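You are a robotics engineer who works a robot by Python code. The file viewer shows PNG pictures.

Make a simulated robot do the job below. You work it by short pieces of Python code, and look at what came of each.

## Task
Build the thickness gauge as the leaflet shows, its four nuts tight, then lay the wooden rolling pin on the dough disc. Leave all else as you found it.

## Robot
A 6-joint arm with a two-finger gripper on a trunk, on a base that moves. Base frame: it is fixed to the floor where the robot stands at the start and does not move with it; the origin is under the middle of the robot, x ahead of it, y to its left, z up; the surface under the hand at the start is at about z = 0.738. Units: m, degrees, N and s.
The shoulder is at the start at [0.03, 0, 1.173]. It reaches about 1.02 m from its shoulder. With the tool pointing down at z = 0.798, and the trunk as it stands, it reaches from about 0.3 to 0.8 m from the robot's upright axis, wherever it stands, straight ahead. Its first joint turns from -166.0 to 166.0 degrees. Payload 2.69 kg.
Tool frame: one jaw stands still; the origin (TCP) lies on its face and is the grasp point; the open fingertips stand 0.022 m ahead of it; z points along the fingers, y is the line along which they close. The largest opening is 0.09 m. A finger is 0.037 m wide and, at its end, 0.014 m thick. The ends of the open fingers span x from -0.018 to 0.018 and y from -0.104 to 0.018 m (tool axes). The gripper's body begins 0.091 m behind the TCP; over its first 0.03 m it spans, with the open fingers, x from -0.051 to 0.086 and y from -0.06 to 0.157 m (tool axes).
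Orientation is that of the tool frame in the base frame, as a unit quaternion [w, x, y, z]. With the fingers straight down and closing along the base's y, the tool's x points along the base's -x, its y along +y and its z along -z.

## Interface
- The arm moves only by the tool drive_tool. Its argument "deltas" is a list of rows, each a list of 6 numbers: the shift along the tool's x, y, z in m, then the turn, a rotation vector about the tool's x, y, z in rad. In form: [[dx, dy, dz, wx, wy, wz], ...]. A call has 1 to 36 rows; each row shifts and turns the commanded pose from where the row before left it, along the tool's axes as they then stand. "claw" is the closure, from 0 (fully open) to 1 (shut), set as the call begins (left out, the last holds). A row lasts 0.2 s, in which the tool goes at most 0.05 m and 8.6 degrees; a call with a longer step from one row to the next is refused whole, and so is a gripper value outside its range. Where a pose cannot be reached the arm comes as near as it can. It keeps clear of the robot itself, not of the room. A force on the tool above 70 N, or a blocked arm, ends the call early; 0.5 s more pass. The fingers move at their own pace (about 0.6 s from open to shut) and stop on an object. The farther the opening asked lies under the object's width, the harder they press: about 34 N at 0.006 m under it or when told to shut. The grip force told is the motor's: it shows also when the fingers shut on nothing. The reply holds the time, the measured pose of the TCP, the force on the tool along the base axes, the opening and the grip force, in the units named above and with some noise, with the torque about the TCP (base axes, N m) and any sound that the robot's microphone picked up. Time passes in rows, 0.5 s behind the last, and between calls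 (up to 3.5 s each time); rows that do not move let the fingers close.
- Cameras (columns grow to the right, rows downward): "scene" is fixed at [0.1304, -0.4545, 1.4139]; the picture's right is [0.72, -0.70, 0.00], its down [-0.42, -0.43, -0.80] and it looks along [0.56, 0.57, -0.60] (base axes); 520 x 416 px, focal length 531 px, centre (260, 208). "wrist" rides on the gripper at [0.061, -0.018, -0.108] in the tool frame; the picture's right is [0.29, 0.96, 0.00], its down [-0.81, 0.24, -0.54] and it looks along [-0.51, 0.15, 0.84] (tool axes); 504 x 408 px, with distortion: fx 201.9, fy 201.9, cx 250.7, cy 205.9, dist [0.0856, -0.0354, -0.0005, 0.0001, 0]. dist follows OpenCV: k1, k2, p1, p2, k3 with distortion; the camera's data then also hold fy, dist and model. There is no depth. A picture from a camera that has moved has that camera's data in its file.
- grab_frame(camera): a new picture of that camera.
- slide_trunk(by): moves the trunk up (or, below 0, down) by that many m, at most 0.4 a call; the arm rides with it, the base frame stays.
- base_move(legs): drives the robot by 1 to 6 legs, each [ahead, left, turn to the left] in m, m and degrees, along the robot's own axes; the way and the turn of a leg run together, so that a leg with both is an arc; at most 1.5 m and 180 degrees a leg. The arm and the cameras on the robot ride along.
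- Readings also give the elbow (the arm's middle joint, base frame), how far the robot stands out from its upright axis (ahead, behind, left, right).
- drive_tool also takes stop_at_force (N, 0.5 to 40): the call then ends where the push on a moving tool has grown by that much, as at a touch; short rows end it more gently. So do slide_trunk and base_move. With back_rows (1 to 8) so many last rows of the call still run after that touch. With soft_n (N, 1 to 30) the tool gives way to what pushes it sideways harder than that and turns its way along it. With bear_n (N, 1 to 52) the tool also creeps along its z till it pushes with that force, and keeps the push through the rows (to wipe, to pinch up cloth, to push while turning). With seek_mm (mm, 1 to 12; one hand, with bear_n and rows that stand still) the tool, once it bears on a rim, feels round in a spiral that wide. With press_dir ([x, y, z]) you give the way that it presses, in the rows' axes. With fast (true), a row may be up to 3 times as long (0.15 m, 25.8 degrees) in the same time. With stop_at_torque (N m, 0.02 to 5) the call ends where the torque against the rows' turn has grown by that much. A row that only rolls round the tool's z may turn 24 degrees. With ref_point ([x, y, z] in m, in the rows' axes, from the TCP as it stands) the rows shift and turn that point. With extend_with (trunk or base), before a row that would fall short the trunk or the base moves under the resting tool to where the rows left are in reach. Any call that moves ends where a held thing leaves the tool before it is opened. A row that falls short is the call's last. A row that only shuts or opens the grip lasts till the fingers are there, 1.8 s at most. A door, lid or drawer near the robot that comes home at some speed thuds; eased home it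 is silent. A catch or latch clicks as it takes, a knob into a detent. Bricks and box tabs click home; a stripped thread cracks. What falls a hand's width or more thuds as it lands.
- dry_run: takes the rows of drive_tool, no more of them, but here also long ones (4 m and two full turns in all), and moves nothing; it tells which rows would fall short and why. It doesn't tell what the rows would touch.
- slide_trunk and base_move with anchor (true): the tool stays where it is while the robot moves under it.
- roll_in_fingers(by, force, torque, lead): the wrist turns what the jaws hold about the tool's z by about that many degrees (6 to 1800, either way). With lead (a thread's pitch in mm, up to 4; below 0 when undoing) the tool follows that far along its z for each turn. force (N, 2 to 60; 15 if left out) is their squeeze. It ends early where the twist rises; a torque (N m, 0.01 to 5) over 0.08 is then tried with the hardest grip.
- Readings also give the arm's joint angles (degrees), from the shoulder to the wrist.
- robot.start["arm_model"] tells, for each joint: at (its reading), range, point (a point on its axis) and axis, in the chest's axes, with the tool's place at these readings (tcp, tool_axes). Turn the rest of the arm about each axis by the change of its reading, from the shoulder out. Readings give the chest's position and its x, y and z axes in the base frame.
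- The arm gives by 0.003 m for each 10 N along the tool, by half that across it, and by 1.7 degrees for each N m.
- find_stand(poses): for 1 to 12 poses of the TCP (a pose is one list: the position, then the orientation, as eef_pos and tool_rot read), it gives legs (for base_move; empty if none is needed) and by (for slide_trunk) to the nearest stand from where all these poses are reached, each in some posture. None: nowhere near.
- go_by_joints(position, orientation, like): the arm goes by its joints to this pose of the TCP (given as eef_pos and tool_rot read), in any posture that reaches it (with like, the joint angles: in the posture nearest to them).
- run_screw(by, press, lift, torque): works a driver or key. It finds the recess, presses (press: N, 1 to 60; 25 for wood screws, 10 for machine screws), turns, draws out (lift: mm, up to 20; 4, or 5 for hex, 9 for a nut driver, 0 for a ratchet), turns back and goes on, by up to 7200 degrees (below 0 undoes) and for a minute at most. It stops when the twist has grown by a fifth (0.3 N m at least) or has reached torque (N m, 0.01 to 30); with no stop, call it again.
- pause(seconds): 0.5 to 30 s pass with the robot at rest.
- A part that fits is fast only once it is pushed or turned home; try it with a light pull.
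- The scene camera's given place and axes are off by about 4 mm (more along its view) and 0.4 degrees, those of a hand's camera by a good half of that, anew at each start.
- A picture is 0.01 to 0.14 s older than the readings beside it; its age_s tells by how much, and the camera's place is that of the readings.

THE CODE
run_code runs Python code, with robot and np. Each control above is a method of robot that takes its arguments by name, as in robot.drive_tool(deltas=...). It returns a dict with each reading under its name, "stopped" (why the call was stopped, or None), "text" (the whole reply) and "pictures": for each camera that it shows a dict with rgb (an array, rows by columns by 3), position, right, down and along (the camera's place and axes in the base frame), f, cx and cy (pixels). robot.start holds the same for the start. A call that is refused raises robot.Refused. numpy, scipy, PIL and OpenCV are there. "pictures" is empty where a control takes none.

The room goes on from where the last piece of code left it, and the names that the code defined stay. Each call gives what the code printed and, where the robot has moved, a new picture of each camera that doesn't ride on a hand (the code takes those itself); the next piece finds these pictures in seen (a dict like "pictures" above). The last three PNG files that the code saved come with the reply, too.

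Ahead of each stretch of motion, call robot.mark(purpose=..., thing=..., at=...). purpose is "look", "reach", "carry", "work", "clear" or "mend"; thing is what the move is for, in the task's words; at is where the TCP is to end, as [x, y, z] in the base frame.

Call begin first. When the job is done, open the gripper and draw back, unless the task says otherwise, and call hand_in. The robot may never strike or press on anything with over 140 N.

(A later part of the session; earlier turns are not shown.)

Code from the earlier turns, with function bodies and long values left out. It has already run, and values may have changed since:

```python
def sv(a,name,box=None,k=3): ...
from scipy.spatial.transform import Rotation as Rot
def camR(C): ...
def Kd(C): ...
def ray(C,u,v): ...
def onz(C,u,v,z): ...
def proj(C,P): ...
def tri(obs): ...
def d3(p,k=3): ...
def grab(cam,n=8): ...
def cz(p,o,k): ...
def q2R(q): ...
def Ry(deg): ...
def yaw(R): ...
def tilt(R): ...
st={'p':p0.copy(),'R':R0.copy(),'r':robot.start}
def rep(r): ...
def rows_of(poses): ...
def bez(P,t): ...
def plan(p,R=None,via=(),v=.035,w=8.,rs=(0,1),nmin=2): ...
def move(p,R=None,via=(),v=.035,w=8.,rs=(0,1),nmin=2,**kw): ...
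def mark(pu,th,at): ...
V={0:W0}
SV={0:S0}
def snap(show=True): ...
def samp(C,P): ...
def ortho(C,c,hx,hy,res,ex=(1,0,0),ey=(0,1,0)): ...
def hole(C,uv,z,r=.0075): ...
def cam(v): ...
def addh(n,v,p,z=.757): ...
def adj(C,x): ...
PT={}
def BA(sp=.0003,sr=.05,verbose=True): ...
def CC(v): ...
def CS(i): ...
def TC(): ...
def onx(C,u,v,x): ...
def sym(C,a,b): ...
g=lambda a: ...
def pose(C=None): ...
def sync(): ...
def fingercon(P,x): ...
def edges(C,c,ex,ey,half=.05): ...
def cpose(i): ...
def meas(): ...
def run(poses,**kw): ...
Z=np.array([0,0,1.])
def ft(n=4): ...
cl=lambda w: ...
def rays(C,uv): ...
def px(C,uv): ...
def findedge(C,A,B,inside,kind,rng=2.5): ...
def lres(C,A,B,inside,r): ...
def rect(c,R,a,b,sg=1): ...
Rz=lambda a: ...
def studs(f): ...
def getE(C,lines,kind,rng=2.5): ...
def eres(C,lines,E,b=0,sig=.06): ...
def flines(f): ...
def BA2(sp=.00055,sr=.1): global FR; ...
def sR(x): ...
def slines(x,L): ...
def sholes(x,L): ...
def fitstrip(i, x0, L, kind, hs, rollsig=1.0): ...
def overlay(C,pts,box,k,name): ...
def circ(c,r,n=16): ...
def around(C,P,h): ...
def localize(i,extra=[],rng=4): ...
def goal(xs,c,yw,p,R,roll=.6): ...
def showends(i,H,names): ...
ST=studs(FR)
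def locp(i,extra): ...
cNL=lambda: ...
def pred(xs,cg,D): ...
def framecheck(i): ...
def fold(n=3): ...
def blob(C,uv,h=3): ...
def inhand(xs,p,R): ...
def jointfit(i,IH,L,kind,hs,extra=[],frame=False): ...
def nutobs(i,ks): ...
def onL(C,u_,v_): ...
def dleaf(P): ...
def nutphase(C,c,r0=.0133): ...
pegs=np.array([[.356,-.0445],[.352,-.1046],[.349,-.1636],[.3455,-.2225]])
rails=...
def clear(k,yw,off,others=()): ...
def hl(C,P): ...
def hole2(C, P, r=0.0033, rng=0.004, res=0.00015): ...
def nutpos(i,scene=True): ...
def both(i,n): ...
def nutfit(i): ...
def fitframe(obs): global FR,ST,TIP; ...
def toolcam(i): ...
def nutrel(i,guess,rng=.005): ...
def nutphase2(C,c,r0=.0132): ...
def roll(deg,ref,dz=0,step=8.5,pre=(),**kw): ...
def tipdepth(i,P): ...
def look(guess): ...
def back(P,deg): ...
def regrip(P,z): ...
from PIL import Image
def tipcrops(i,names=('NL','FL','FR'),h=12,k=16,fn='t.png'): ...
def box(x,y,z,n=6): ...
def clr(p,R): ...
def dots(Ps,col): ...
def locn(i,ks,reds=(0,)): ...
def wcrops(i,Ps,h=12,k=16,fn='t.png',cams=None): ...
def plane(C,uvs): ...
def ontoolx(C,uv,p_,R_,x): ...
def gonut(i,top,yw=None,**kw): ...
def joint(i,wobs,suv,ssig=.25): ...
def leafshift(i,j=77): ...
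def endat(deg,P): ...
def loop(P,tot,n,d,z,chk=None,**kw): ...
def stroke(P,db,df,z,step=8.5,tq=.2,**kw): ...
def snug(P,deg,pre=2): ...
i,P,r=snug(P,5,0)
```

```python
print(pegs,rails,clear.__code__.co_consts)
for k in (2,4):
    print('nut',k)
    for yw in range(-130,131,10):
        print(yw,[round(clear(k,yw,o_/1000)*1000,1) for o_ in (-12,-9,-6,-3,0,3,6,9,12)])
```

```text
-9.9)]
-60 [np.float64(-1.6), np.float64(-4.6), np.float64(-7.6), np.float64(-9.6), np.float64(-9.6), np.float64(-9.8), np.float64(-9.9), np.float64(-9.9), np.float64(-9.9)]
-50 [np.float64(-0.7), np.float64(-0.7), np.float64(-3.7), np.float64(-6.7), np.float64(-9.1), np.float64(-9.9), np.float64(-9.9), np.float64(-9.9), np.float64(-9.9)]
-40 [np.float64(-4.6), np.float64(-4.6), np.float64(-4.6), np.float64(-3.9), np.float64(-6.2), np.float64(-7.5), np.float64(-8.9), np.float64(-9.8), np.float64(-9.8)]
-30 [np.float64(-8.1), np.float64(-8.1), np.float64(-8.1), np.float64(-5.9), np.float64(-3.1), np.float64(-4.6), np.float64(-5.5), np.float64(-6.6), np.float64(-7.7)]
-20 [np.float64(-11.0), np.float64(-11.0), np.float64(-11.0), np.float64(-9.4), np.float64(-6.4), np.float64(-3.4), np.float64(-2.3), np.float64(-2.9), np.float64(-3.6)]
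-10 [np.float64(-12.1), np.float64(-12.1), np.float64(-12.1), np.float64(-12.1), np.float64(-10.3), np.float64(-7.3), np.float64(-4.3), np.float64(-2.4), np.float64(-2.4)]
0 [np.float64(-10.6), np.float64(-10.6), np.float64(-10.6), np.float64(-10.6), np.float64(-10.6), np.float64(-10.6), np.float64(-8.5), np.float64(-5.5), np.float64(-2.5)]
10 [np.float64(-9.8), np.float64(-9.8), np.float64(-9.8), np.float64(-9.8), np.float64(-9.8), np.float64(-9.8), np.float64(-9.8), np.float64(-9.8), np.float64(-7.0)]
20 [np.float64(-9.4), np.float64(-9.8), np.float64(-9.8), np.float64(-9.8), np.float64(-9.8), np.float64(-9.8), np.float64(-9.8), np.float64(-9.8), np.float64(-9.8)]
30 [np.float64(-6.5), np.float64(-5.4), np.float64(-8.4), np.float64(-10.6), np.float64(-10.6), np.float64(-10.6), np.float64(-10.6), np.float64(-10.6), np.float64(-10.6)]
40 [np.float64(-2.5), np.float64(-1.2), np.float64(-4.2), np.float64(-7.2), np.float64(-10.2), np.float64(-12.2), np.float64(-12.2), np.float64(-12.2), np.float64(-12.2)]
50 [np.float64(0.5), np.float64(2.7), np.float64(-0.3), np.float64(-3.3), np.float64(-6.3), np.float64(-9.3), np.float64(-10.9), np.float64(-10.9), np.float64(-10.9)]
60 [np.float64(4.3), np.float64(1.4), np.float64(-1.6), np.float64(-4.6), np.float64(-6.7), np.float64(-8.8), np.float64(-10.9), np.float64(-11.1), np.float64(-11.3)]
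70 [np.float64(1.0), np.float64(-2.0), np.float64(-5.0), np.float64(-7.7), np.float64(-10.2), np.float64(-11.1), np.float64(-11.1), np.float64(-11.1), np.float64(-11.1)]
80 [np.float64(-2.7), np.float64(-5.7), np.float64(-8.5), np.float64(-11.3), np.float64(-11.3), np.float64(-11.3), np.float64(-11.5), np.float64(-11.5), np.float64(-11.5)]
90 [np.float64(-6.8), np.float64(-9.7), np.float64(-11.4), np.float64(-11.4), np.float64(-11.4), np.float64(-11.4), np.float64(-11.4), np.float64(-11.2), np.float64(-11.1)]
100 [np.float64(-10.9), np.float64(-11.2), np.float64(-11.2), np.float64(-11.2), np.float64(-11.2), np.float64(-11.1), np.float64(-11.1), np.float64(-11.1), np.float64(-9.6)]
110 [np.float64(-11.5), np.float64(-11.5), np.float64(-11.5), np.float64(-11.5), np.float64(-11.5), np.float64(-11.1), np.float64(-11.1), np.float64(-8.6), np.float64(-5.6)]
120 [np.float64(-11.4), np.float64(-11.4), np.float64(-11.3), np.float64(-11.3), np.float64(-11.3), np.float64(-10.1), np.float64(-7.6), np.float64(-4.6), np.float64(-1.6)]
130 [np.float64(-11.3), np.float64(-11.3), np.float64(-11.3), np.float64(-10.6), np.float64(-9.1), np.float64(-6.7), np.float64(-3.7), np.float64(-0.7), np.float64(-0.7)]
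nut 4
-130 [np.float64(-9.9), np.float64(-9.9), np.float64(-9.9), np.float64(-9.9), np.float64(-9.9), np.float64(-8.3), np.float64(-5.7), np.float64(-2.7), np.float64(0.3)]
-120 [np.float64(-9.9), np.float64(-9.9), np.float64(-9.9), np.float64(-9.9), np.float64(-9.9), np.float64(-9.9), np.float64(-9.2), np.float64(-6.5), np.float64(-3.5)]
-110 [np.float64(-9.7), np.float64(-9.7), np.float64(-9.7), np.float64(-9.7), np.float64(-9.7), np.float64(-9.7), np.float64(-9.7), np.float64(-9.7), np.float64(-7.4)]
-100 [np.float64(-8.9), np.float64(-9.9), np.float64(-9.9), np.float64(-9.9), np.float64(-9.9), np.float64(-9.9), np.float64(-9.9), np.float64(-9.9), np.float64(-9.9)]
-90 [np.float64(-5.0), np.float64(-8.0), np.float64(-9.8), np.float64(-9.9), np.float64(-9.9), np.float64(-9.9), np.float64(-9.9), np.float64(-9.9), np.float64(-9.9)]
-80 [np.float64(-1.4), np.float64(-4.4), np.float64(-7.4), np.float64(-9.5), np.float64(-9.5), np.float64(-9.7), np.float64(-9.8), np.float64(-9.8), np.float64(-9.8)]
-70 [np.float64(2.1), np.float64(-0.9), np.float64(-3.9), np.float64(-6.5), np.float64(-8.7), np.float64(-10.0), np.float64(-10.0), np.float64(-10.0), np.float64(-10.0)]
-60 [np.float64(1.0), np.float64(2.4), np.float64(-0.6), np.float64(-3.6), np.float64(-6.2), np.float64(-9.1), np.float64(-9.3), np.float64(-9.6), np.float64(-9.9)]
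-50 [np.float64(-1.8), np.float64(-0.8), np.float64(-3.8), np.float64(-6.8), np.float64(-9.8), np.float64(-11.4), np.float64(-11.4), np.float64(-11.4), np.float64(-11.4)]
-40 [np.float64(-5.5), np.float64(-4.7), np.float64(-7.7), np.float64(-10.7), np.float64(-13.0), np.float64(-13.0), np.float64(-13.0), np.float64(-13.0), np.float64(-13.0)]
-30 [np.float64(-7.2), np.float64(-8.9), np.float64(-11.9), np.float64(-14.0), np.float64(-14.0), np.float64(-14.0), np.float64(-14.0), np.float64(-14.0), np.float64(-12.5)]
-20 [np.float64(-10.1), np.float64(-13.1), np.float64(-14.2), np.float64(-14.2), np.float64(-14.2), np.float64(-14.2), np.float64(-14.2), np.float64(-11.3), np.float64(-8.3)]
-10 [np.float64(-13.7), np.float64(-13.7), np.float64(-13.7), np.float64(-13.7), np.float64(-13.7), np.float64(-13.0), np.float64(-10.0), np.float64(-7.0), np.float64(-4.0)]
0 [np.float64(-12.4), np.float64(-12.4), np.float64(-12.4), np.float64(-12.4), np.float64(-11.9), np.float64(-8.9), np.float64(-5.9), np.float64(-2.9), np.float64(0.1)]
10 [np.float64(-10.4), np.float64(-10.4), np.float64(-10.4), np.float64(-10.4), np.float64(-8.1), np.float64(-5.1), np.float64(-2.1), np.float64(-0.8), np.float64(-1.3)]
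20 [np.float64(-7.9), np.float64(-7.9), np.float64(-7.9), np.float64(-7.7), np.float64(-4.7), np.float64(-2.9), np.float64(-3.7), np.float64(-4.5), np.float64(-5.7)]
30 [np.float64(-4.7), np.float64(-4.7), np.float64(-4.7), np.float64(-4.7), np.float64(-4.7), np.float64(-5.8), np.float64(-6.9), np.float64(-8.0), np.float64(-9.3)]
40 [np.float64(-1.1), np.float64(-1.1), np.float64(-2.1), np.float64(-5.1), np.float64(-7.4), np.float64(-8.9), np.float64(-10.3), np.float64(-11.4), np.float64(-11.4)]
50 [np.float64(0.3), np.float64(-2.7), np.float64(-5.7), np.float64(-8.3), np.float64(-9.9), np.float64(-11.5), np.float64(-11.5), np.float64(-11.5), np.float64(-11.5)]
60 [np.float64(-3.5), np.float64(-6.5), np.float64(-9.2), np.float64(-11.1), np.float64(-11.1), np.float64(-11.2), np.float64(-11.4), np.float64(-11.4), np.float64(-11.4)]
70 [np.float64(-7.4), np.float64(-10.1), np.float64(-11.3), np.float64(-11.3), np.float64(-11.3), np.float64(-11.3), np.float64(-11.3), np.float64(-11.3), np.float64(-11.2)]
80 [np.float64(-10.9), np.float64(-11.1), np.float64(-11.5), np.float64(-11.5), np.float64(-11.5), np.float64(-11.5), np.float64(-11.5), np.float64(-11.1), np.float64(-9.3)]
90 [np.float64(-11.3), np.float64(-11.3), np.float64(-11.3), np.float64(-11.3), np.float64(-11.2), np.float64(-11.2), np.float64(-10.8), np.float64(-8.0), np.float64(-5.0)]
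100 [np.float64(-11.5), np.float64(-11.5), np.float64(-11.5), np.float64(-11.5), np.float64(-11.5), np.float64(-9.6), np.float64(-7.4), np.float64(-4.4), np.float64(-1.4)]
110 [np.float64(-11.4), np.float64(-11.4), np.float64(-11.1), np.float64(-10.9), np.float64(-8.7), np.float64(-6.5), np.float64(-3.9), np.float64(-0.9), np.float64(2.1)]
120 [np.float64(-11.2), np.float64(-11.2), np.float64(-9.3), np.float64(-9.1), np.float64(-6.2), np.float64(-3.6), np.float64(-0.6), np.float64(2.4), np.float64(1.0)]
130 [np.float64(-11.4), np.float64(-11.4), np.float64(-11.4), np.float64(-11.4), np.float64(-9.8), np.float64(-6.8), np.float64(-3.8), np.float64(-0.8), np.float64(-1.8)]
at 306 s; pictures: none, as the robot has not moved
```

```python
p75,R75=pose(CC(75)); print(nutrel(75,R75.T@(PT['n2']-p75)),yaw(R75))
for yw in range(46,63,2): print(yw,[float(round(clear(2,yw,o_/1000)*1000,1)) for o_ in (-12,-11,-10,-9,-8,-7)])
Rg=Ry(54); tg=np.r_[PT['n2'][:2],.795]+Rg@np.array([.009,.0143,0])
p0_,R0_=st['p'].copy(),st['R'].copy()
R0b=Rot.from_rotvec([0,0,np.radians(1.3)]).as_matrix()@R0_
pa=p0_+R0_[:,1]*.002
pre=[(pa,R0b),(pa,R0b),(pa+Z*.008,R0b),(pa+Z*.022+np.array([0,.003,0]),R0b)]
sv_=dict(st); st['p'],st['R']=pre[-1]
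poses=plan(tg,Rg,via=[pa+np.array([-.01,.02,.06]),np.array([.55,.06,.85]),tg+np.array([.01,0,.04])],v=.027,rs=(.03,.85))
st.update(sv_)
print(len(poses))
for p_,R_ in pre+poses: print(np.round(p_,3),round(yaw(R_)),clr(p_,R_))
print(robot.dry_run(deltas=rows_of(pre+poses))['text'])
```

```text
nut in tool [ 41.97 -22.88   9.14] hole off [0. 0.] flat off 4.4 cost 18
(array([ 0.042 , -0.0229,  0.0091]), np.float64(4.357726090103668)) 77.59862871858866
46 [-0.6, 0.4, 1.4, 1.2, 0.2, -0.8]
48 [-0.0, 1.0, 2.0, 2.0, 1.0, -0.0]
50 [0.5, 1.5, 2.5, 2.7, 1.7, 0.7]
52 [1.0, 2.0, 3.0, 3.5, 2.5, 1.5]
54 [1.5, 2.5, 3.5, 3.3, 2.3, 1.3]
56 [2.3, 3.2, 3.7, 2.7, 1.7, 0.7]
58 [3.3, 4.0, 3.0, 2.0, 1.0, 0.0]
60 [4.3, 3.4, 2.4, 1.4, 0.4, -0.6]
62 [3.7, 2.7, 1.7, 0.7, -0.3, -1.3]
24
[0.753 0.035 0.78 ] -89 {'motor': 38, 'cam': 109, 'brk': 9, 'body': 65, 'fing': 37}
[0.753 0.035 0.78 ] -89 {'motor': 38, 'cam': 109, 'brk': 9, 'body': 65, 'fing': 37}
[0.753 0.035 0.788] -89 {'motor': 39, 'cam': 110, 'brk': 9, 'body': 61, 'fing': 37}
[0.753 0.038 0.802] -89 {'motor': 43, 'cam': 114, 'brk': 13, 'body': 56, 'fing': 40}
[0.75  0.04  0.807] -89 {'motor': 45, 'cam': 117, 'brk': 16, 'body': 53, 'fing': 42}
[0.739 0.043 0.815] -87 {'motor': 49, 'cam': 121, 'brk': 20, 'body': 49, 'fing': 42}
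[0.72  0.045 0.822] -79 {'motor': 56, 'cam': 127, 'brk': 26, 'body': 54, 'fing': 40}
[0.701 0.045 0.827] -71 {'motor': 66, 'cam': 135, 'brk': 36, 'body': 64, 'fing': 41}
[0.681 0.044 0.83 ] -63 {'motor': 77, 'cam': 144, 'brk': 48, 'body': 75, 'fing': 44}
[0.661 0.042 0.833] -55 {'motor': 90, 'cam': 156, 'brk': 61, 'body': 85, 'fing': 51}
[0.641 0.039 0.834] -47 {'motor': 103, 'cam': 168, 'brk': 75, 'body': 97, 'fing': 59}
[0.621 0.035 0.836] -39 {'motor': 117, 'cam': 182, 'brk': 89, 'body': 112, 'fing': 70}
[0.601 0.031 0.837] -31 {'motor': 131, 'cam': 196, 'brk': 105, 'body': 129, 'fing': 82}
[0.581 0.026 0.837] -23 {'motor': 146, 'cam': 211, 'brk': 121, 'body': 148, 'fing': 96}
[0.562 0.021 0.837] -15 {'motor': 160, 'cam': 226, 'brk': 136, 'body': 168, 'fing': 109}
[0.542 0.015 0.837] -7 {'motor': 175, 'cam': 240, 'brk': 150, 'body': 188, 'fing': 123}
[0.523 0.009 0.837] 1 {'motor': 184, 'cam': 251, 'brk': 164, 'body': 209, 'fing': 133}
[0.504 0.002 0.836] 9 {'motor': 193, 'cam': 260, 'brk': 179, 'body': 231, 'fing': 142}
[ 0.485 -0.005  0.834] 17 {'motor': 202, 'cam': 269, 'brk': 194, 'body': 253, 'fing': 152}
[ 0.466 -0.012  0.833] 25 {'motor': 211, 'cam': 276, 'brk': 209, 'body': 275, 'fing': 162}
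[ 0.447 -0.02   0.831] 33 {'motor': 221, 'cam': 283, 'brk': 225, 'body': 297, 'fing': 173}
[ 0.429 -0.028  0.828] 40 {'motor': 231, 'cam': 290, 'brk': 242, 'body': 319, 'fing': 184}
[ 0.411 -0.036  0.825] 48 {'motor': 242, 'cam': 295, 'brk': 258, 'body': 340, 'fing': 197}
[ 0.393 -0.045  0.821] 54 {'motor': 253, 'cam': 302, 'brk': 274, 'body': 359, 'fing': 210}
[ 0.375 -0.054  0.816] 54 {'motor': 265, 'cam': 314, 'brk': 285, 'body': 370, 'fing': 225}
[ 0.359 -0.063  0.809] 54 {'motor': 275, 'cam': 324, 'brk': 295, 'body': 381, 'fing': 239}
[ 0.349 -0.067  0.801] 54 {'motor': 279, 'cam': 328, 'brk': 299, 'body': 386, 'fing': 246}
[ 0.346 -0.068  0.795] 54 {'motor': 279, 'cam': 328, 'brk': 299, 'body': 387, 'fing': 249}
would fall short: row 25, 26 (row 25: the arm can't take that pose from this posture; short by 0.011 m and 0.0 degrees; another posture of the arm reaches the last pose; with extend_with the robot looks for a place from which the rows are in reach)
at 306 s; pictures: scene
```

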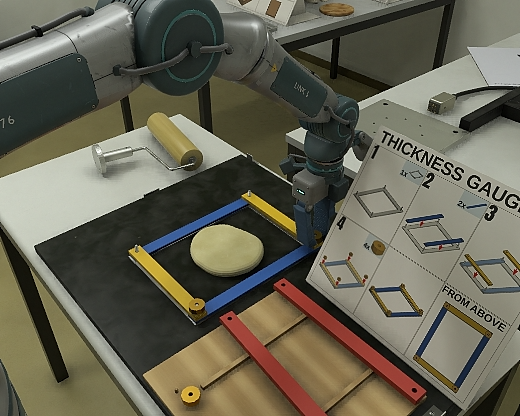

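```python
def okplan(tg,R,via,rs,vs=(.03,.028,.032,.026,.034,.024,.022,.02),ws=(8.4,8,7.5,7),pre=()):
    sv_=dict(st)
    for w_ in ws:
      for v_ in vs:
        if pre: st['p'],st['R']=pre[-1]
        poses=plan(tg,R,via=via,v=v_,w=w_,rs=rs); st.update(sv_)
        if len(poses)+len(pre)>36: continue
        t_=robot.dry_run(deltas=rows_of(list(pre)+poses))['text']
        if 'every row' in t_: print('ok',v_,w_,len(poses)); return poses
    print('none',t_); return None
Rg=Ry(53); tg=np.r_[PT['n2'][:2],.795]+Rg@np.array([.009,.0148,0])
poses=okplan(tg,Rg,[pa+np.array([-.01,.02,.06]),np.array([.55,.06,.85]),tg+np.array([.01,0,.04])],(.03,.85),pre=pre)
if poses:
    mark('clear','nut',pre[-1][0]); run(pre,claw=cl(.031))
    mark('reach','nut',tg); r=run(poses); print(r['joint angles'])
    i=snap(True); print(tipcrops(i,('NL','FL')),leafshift(i))
```

```text
ok 0.03 8.4 23
t 307.6 p [0.7518 0.0379 0.8015] yaw -88.79 tilt [-0.    0.16] F [0.6, 0.4, 0.2] T [-0.01, 0.0, -0.04] w 0.0304 0.1 stop: None
   > joints allow a turn about the tool's z of: [80.0, -260.0]
  cmd [0.7529 0.0376 0.8016] meas-cmd [-0.87 -0.7  -0.32  0.42 -0.18  0.38]
t 312.7 p [ 0.3862 -0.0514  0.8173] yaw 53.49 tilt [0. 0.] F [0.6, 0.1, 0.6] T [0.03, 0.02, 0.0] w 0.0304 0.0 stop: None
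   > out of reach, approached as far as the arm can: row 20 (row 20: the arm can't take that pose from this posture; short by 0.011 m and 0.0 degrees)
   > joints allow a turn about the tool's z of: [360.0, -120.0]
  cmd [ 0.3454 -0.0679  0.795 ] meas-cmd [40.99 16.07 21.98 -0.08 -0.08  0.41]
[8.1, 45.1, 0.0, 134.7, 9.7, 0.1, -71.4]
view 109 cam in tool [ 0.0612 -0.0185 -0.107 ]
{'NL': (125, 233), 'FL': (238, 178)} [-0. -0.]
at 313 s; pictures: scene, w.png, t.png
```

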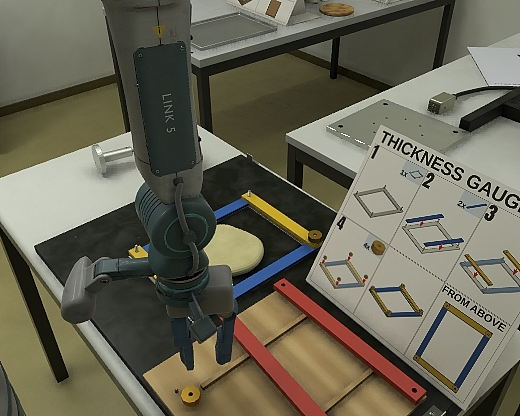

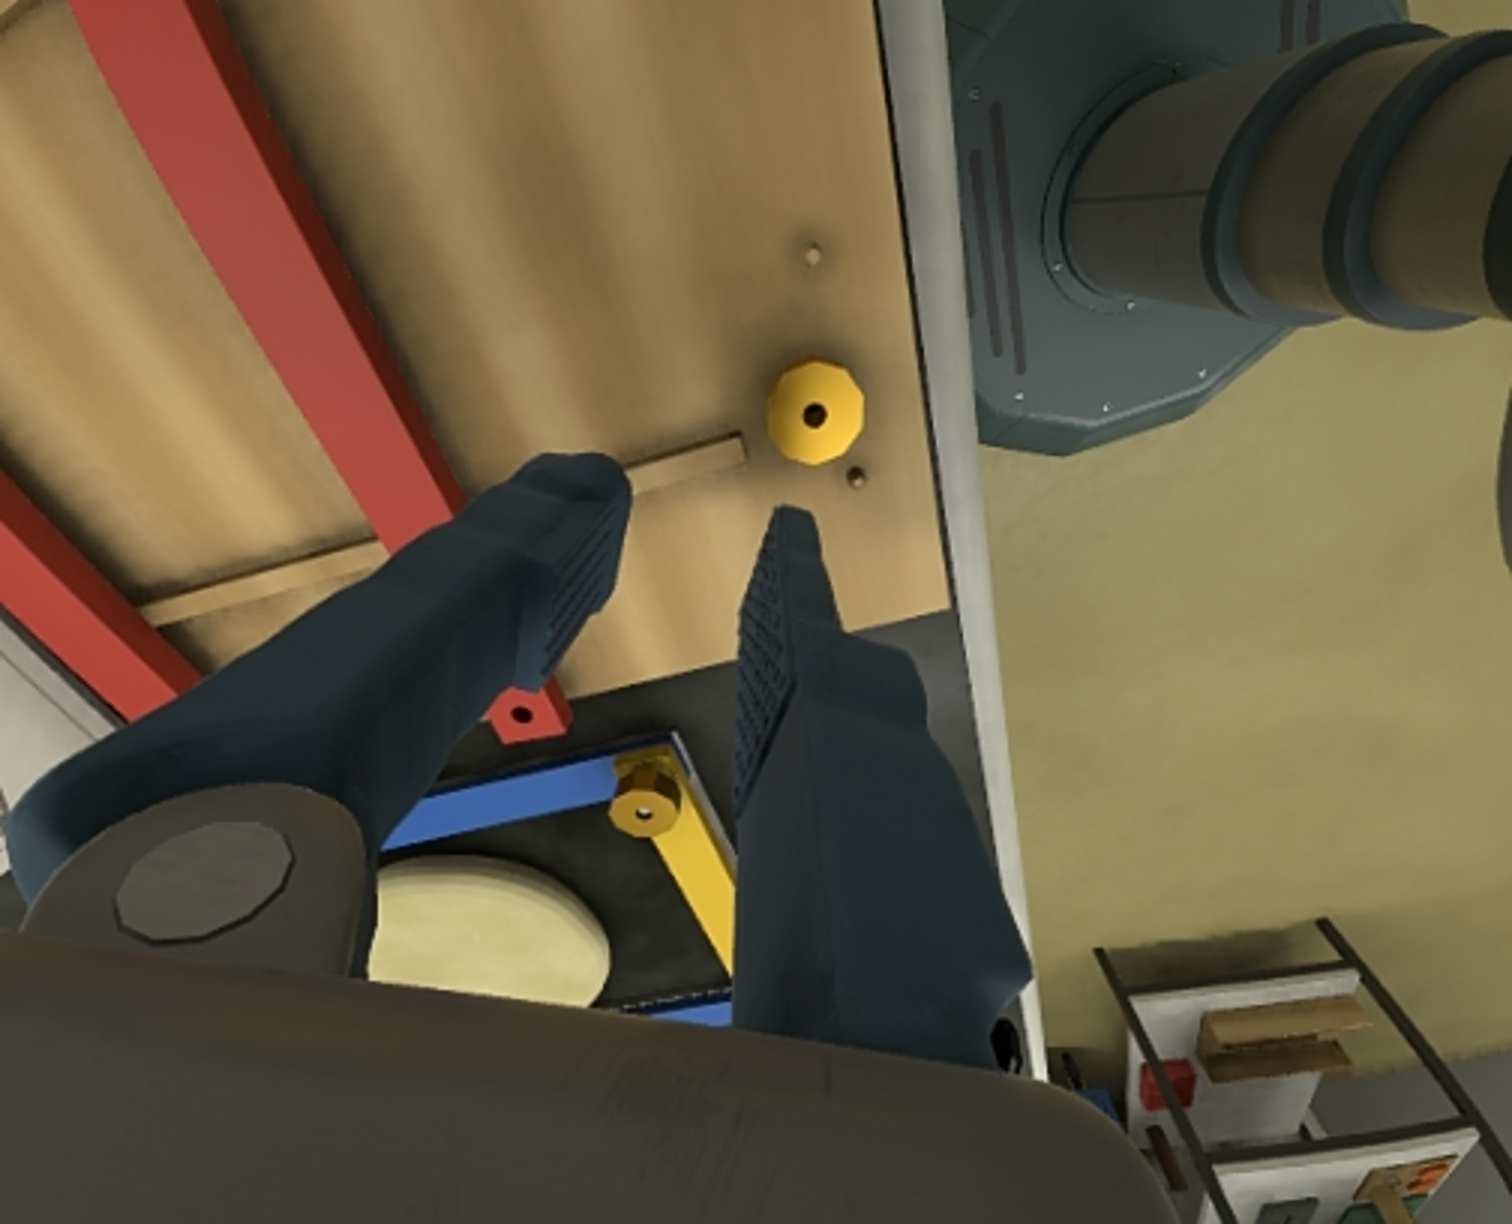

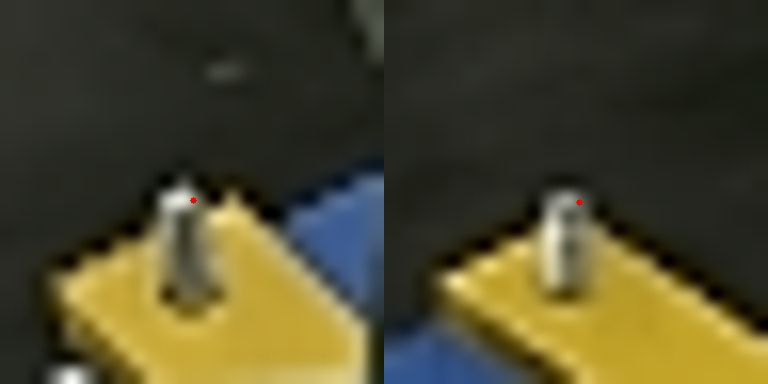

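```python
print(r['text']); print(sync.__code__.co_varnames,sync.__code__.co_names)
pm,Rm=meas(); st['p']=pm.copy(); st['R']=Ry(53)
poses=okplan(tg,Rg,[],(0,1),vs=(.02,.025,.03,.016,.012,.04))
print(poses and np.round([p_ for p_,_ in poses],3))
```

```text
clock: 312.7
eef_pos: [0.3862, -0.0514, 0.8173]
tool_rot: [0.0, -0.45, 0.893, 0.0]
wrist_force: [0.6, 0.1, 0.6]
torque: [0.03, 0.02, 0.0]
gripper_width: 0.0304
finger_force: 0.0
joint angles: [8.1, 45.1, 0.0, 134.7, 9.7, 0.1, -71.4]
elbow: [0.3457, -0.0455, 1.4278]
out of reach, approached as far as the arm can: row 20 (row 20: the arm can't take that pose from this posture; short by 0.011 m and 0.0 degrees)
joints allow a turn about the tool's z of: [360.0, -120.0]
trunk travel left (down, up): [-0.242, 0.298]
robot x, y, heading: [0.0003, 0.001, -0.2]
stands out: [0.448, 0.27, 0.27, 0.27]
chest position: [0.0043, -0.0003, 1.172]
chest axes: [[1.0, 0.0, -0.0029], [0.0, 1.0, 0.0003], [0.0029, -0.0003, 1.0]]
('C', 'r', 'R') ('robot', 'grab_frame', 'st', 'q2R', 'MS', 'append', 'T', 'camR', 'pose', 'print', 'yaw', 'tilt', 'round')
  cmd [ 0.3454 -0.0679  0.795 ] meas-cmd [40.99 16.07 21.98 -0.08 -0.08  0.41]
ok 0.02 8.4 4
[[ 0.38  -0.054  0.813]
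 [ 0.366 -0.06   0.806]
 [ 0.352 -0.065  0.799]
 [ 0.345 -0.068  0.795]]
at 313 s; pictures: scene
```

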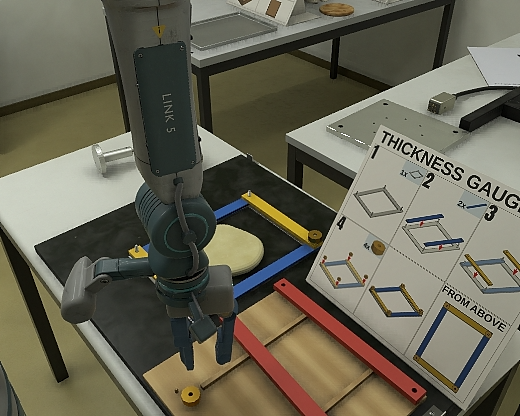

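```python
mark('reach','nut',tg); r=run(poses); print(r['joint angles'])
i=snap(True); pc,Rc_=locn(i,['n2'])
print(pc,yaw(Rc_),tilt(Rc_),'cmd',st['p'],'nut in tool',Rc_.T@(PT['n2']-pc)); print(nutrel(i,Rc_.T@(PT['n2']-pc)))
```

```text
t 313.9 p [ 0.3465 -0.0674  0.7947] yaw 53.59 tilt [0. 0.] F [0.2, 1.2, 0.2] T [-0.02, -0.01, 0.0] w 0.0304 0.0 stop: None
   > joints allow a turn about the tool's z of: [240.0, -110.0]
  cmd [ 0.3454 -0.0679  0.795 ] meas-cmd [ 0.36  0.69 -0.68  0.03  0.01  0.51]
[12.1, 48.8, 0.0, 139.0, -0.4, -7.9, -65.3]
view 110 cam in tool [ 0.0614 -0.0165 -0.1068]
loc cost 8.2 [-0.5  0.2  0.3]
[ 0.3463 -0.067   0.7942] 53.68088797132131 [ 0.0355 -0.055 ] cmd [ 0.3454 -0.0679  0.795 ] nut in tool [-0.0075 -0.0147  0.0331]
  nut in tool [ -7.93 -14.3   33.85] hole off [0. 0.] flat off 16.3 cost 28
(array([-0.0079, -0.0143,  0.0339]), np.float64(16.339889447625545))
at 314 s; pictures: scene, w.png
```

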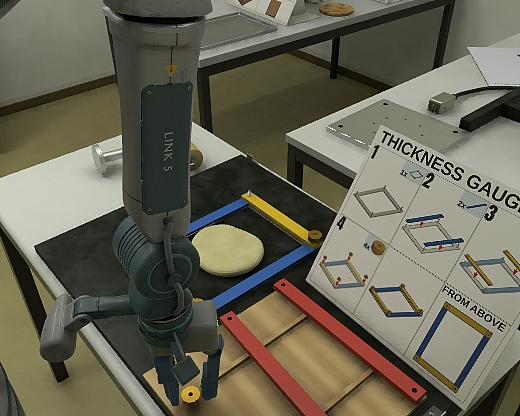

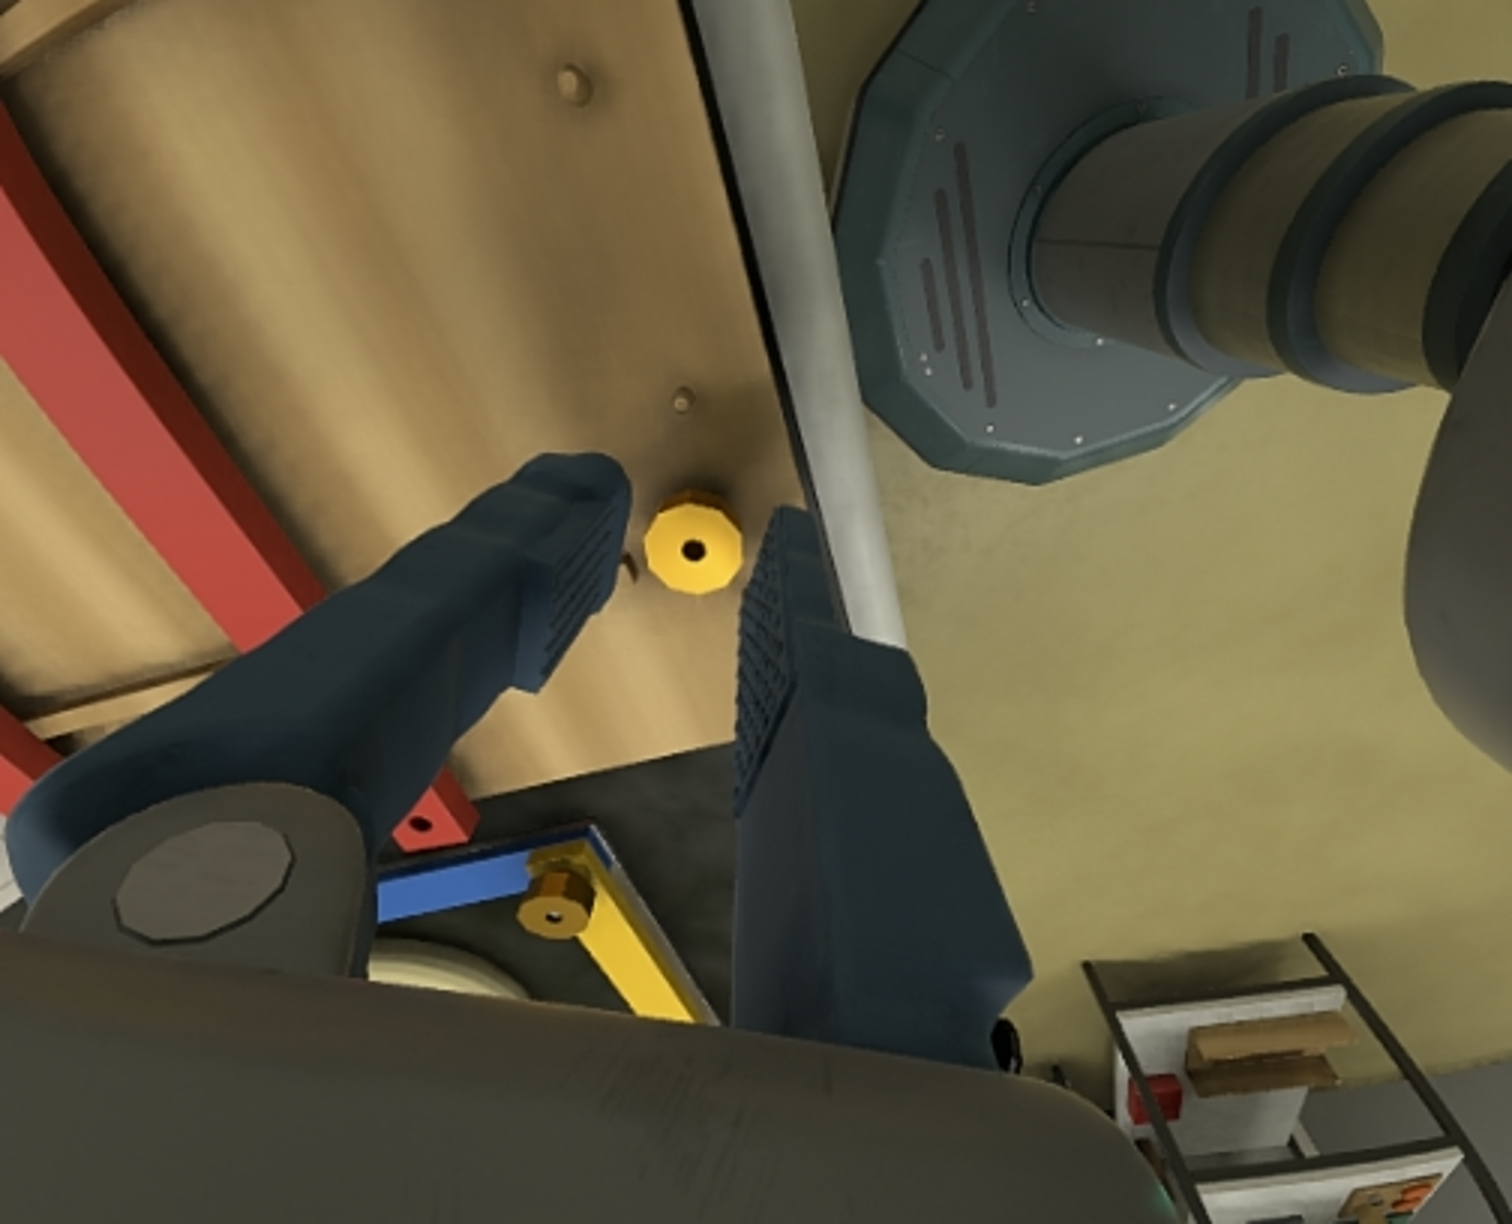

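```python
def descend(d_,F=4):
    p0_=st['p'].copy(); Rk=st['R'].copy(); lat=np.r_[d_[:2],0]; h=-d_[2]
    mark('reach','nut',p0_+d_)
    return run([(p0_+lat*min(1,.7+f*3)-Z*h*f,Rk) for f in (.08,.25,.44,.63,.82,.95,1)],stop_at_force=F)
r=descend(Rc_@np.array([.0013,.0003,.0259]))
i=snap(True); P,fl=nutrel(i,np.array([-.009,-.0148,.0075]))
```

```text
t 315.5 p [ 0.344  -0.069   0.7686] yaw 53.49 tilt [-0.05  0.1 ] F [-0.3, -0.7, 0.4] T [-0.04, -0.03, -0.02] w 0.0304 0.1 stop: None
   > joints allow a turn about the tool's z of: [240.0, -110.0]
  cmd [ 0.3444 -0.0687  0.7691] meas-cmd [ 0.44 -0.49  0.25  0.06 -0.09  0.41]
view 111 cam in tool [ 0.0605 -0.0194 -0.1089]
  nut in tool [ -9.35 -14.1    8.67] hole off [0.15 0.  ] flat off 16.4 cost 21
at 316 s; pictures: scene, w.png
```

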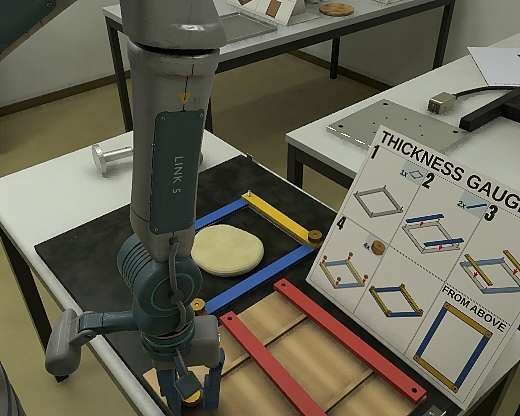

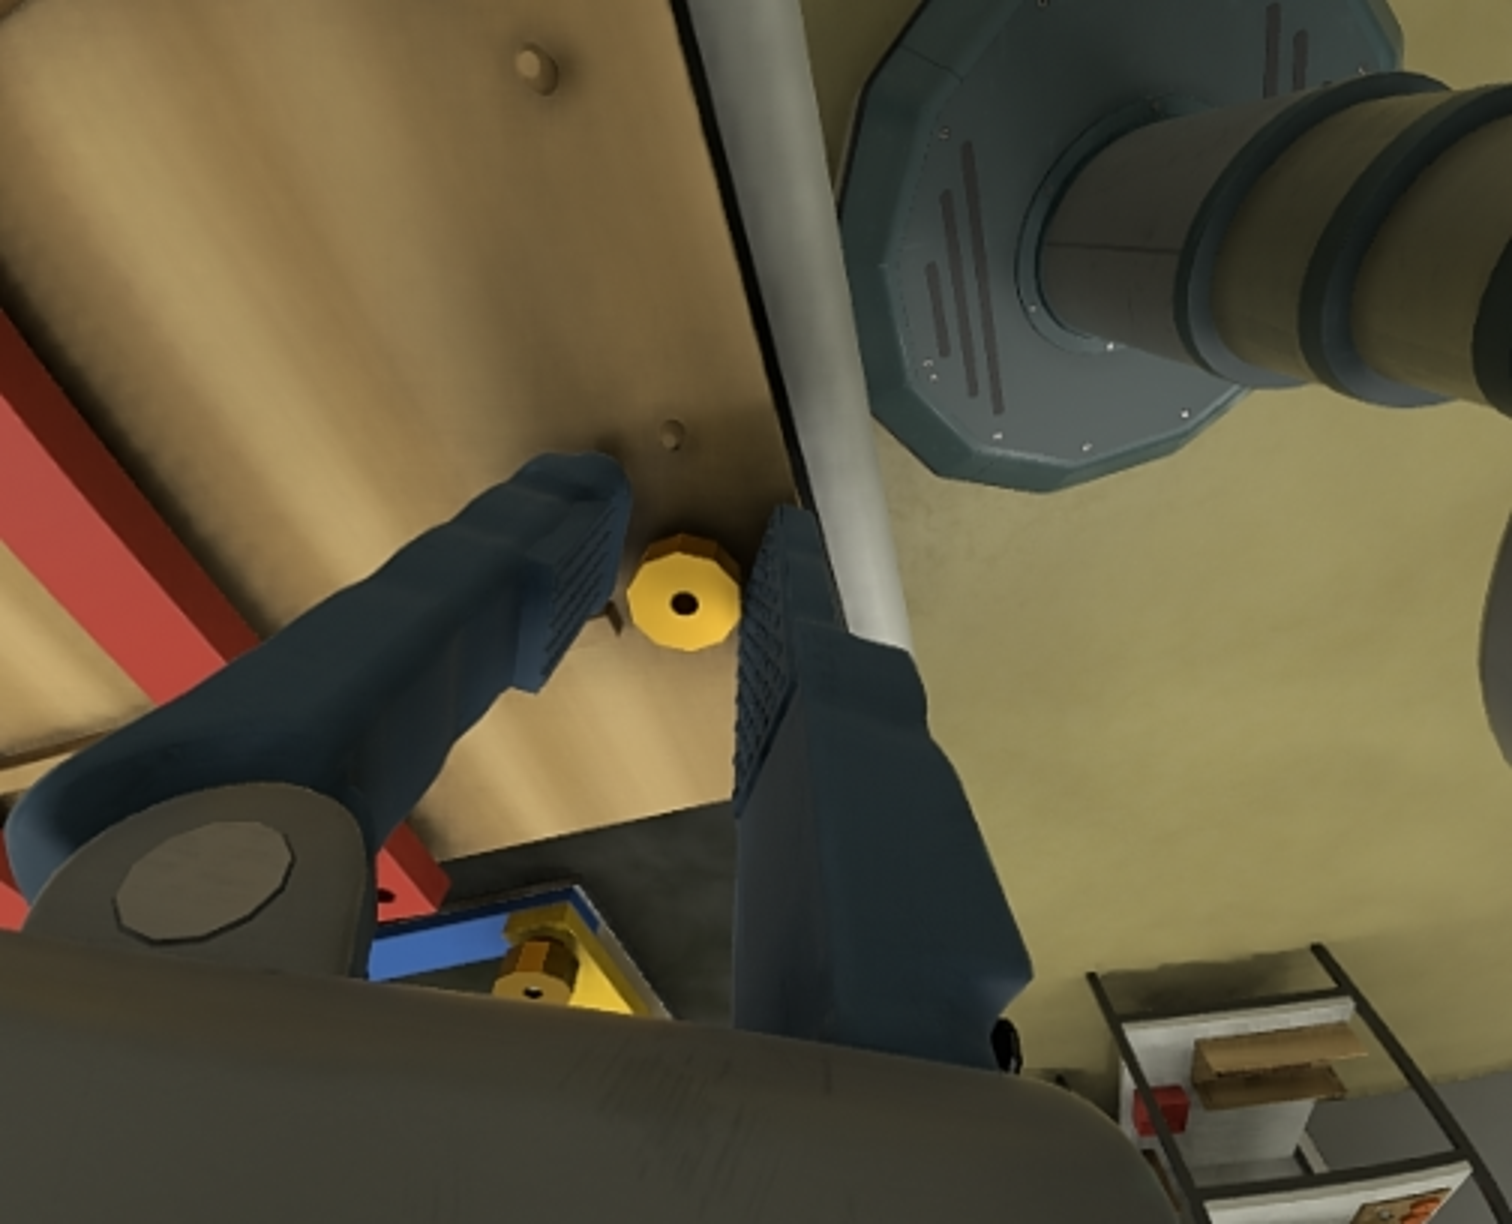

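```python
Rk=st['R'].copy(); tg=st['p']+Rk@np.array([-.0007,-.0005,.0011])
mark('reach','nut',tg)
r=run([(tg,Rk),(tg,Rk)],claw=cl(.0255))
r=run([(tg,Rk)],claw=cl(.0205))
i=snap(False); P,fl=nutrel(i,np.array([-.009,-.013,.0075])); sv(V[i]['rgb'],'w.png',(170,130,300,240),8)
```

```text
t 316.4 p [ 0.3449 -0.0679  0.7679] yaw 53.49 tilt [-0.    0.26] F [-0.1, -0.4, 0.4] T [0.01, -0.02, 0.01] w 0.0261 12.9 stop: None
   > joints allow a turn about the tool's z of: [240.0, -110.0]
  cmd [ 0.3453 -0.0685  0.768 ] meas-cmd [-0.33  0.34  0.09  0.08  0.01  0.53]
t 316.9 p [ 0.3451 -0.0676  0.7679] yaw 53.49 tilt [0.1  0.31] F [0.0, 0.6, 0.2] T [0.03, 0.03, 0.01] w 0.0256 31.9 stop: None
   > mean force: [0.05, -0.32, 0.31]
   > joints allow a turn about the tool's z of: [240.0, -110.0]
  cmd [ 0.3453 -0.0685  0.768 ] meas-cmd [-0.15  0.62  0.1   0.12  0.08  0.53]
view 112 cam in tool [ 0.0614 -0.018  -0.1079]
  nut in tool [ -9.29 -12.93   7.69] hole off [0. 0.] flat off 15.5 cost 34
at 317 s; pictures: scene, w.png
```

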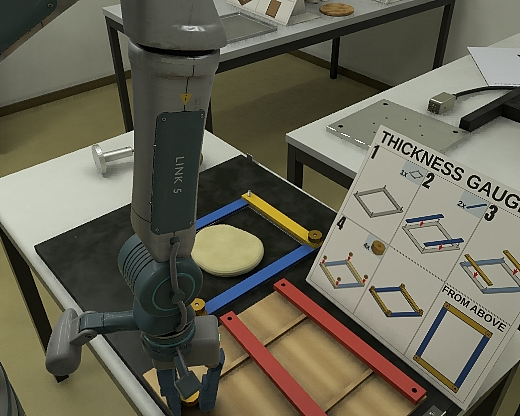

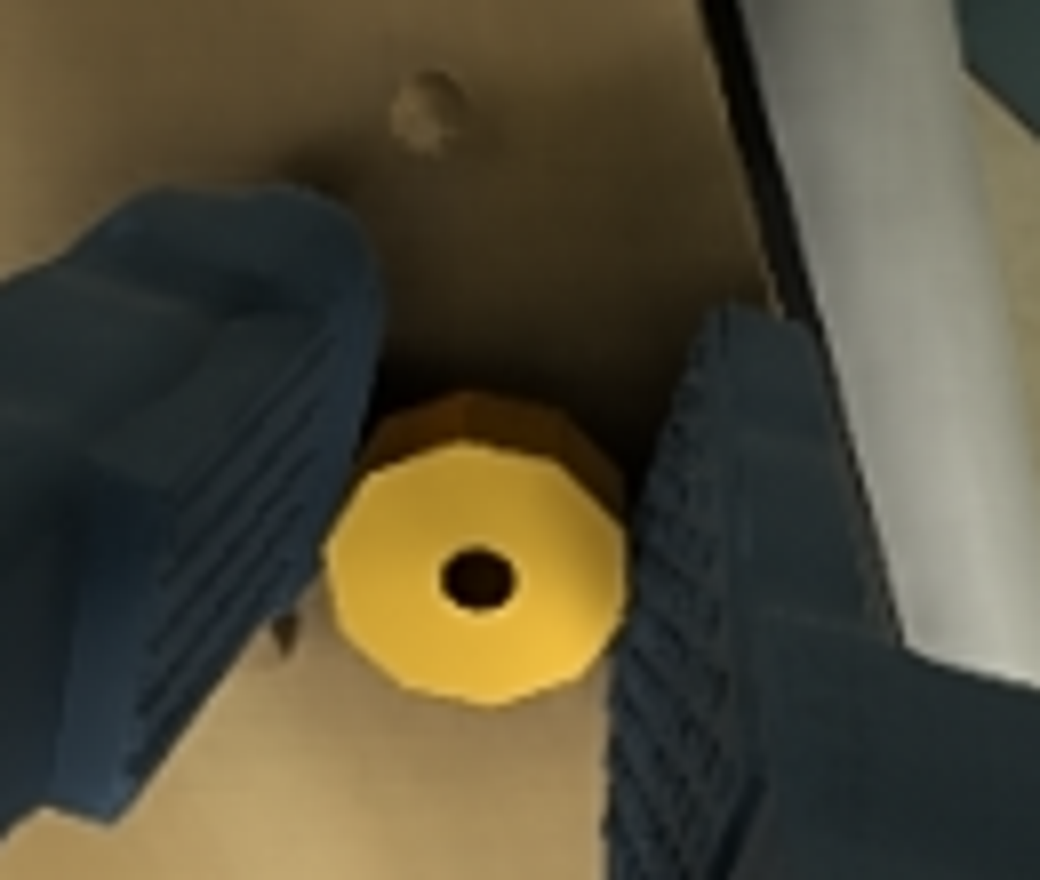

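```python
NH=P.copy()
C=CS(112)
def suvof(C,q): return np.array(proj(C,hole2(C,q))).ravel()[:2]
fitframe([(CS(109),'NL',cz((178,201),(125,233),16),.5),(CS(109),'FL',cz((565-384,202),(238,178),16),.5)])
print(ST, hole2(C,np.r_[ST['FR'][:2],.772]), hole2(C,np.r_[ST['NR'][:2],.772]))
avg=np.mean([SV[j]['rgb'] for j in range(78,108)],0)
sv(avg,'s.png',(75,100,215,195),10)
Image.fromarray(np.vstack([np.hstack([np.array(Image.fromarray(np.clip(V[j]['rgb'][258:408,384:504],0,255).astype(np.uint8)).resize((720,900),Image.BICUBIC)) for j in (77,78)])])).save('w.png')
print('floor',[np.round(onz(CC(110),*d3(p_),0),2) for p_ in ((1088,962),(1308,935))],np.round(onz(CS(72),*d3((190,1140)),0),2))
```

```text
frame moved [-1.4636  0.8644] 0.1 res [ 0. -0. -0.  0.] {'NR': array([-1.3,  0.6]), 'FR': array([-1.3,  1.1]), 'NL': array([-1.6,  0.6]), 'FL': array([-1.6,  1.1])}
{'NR': array([0.4676, 0.0482, 0.7431]), 'FR': array([0.7371, 0.0321, 0.7431]), 'NL': array([0.4792, 0.2426, 0.7431]), 'FL': array([0.7487, 0.2265, 0.7431])} [0.7385 0.0332 0.772 ] [0.4682 0.0487 0.772 ]
floor [array([0.05, 1.72, 0.  ]), array([-0.46,  1.76,  0.  ])] [0.38 0.7  0.  ]
at 317 s; pictures: s.png, w.png
```

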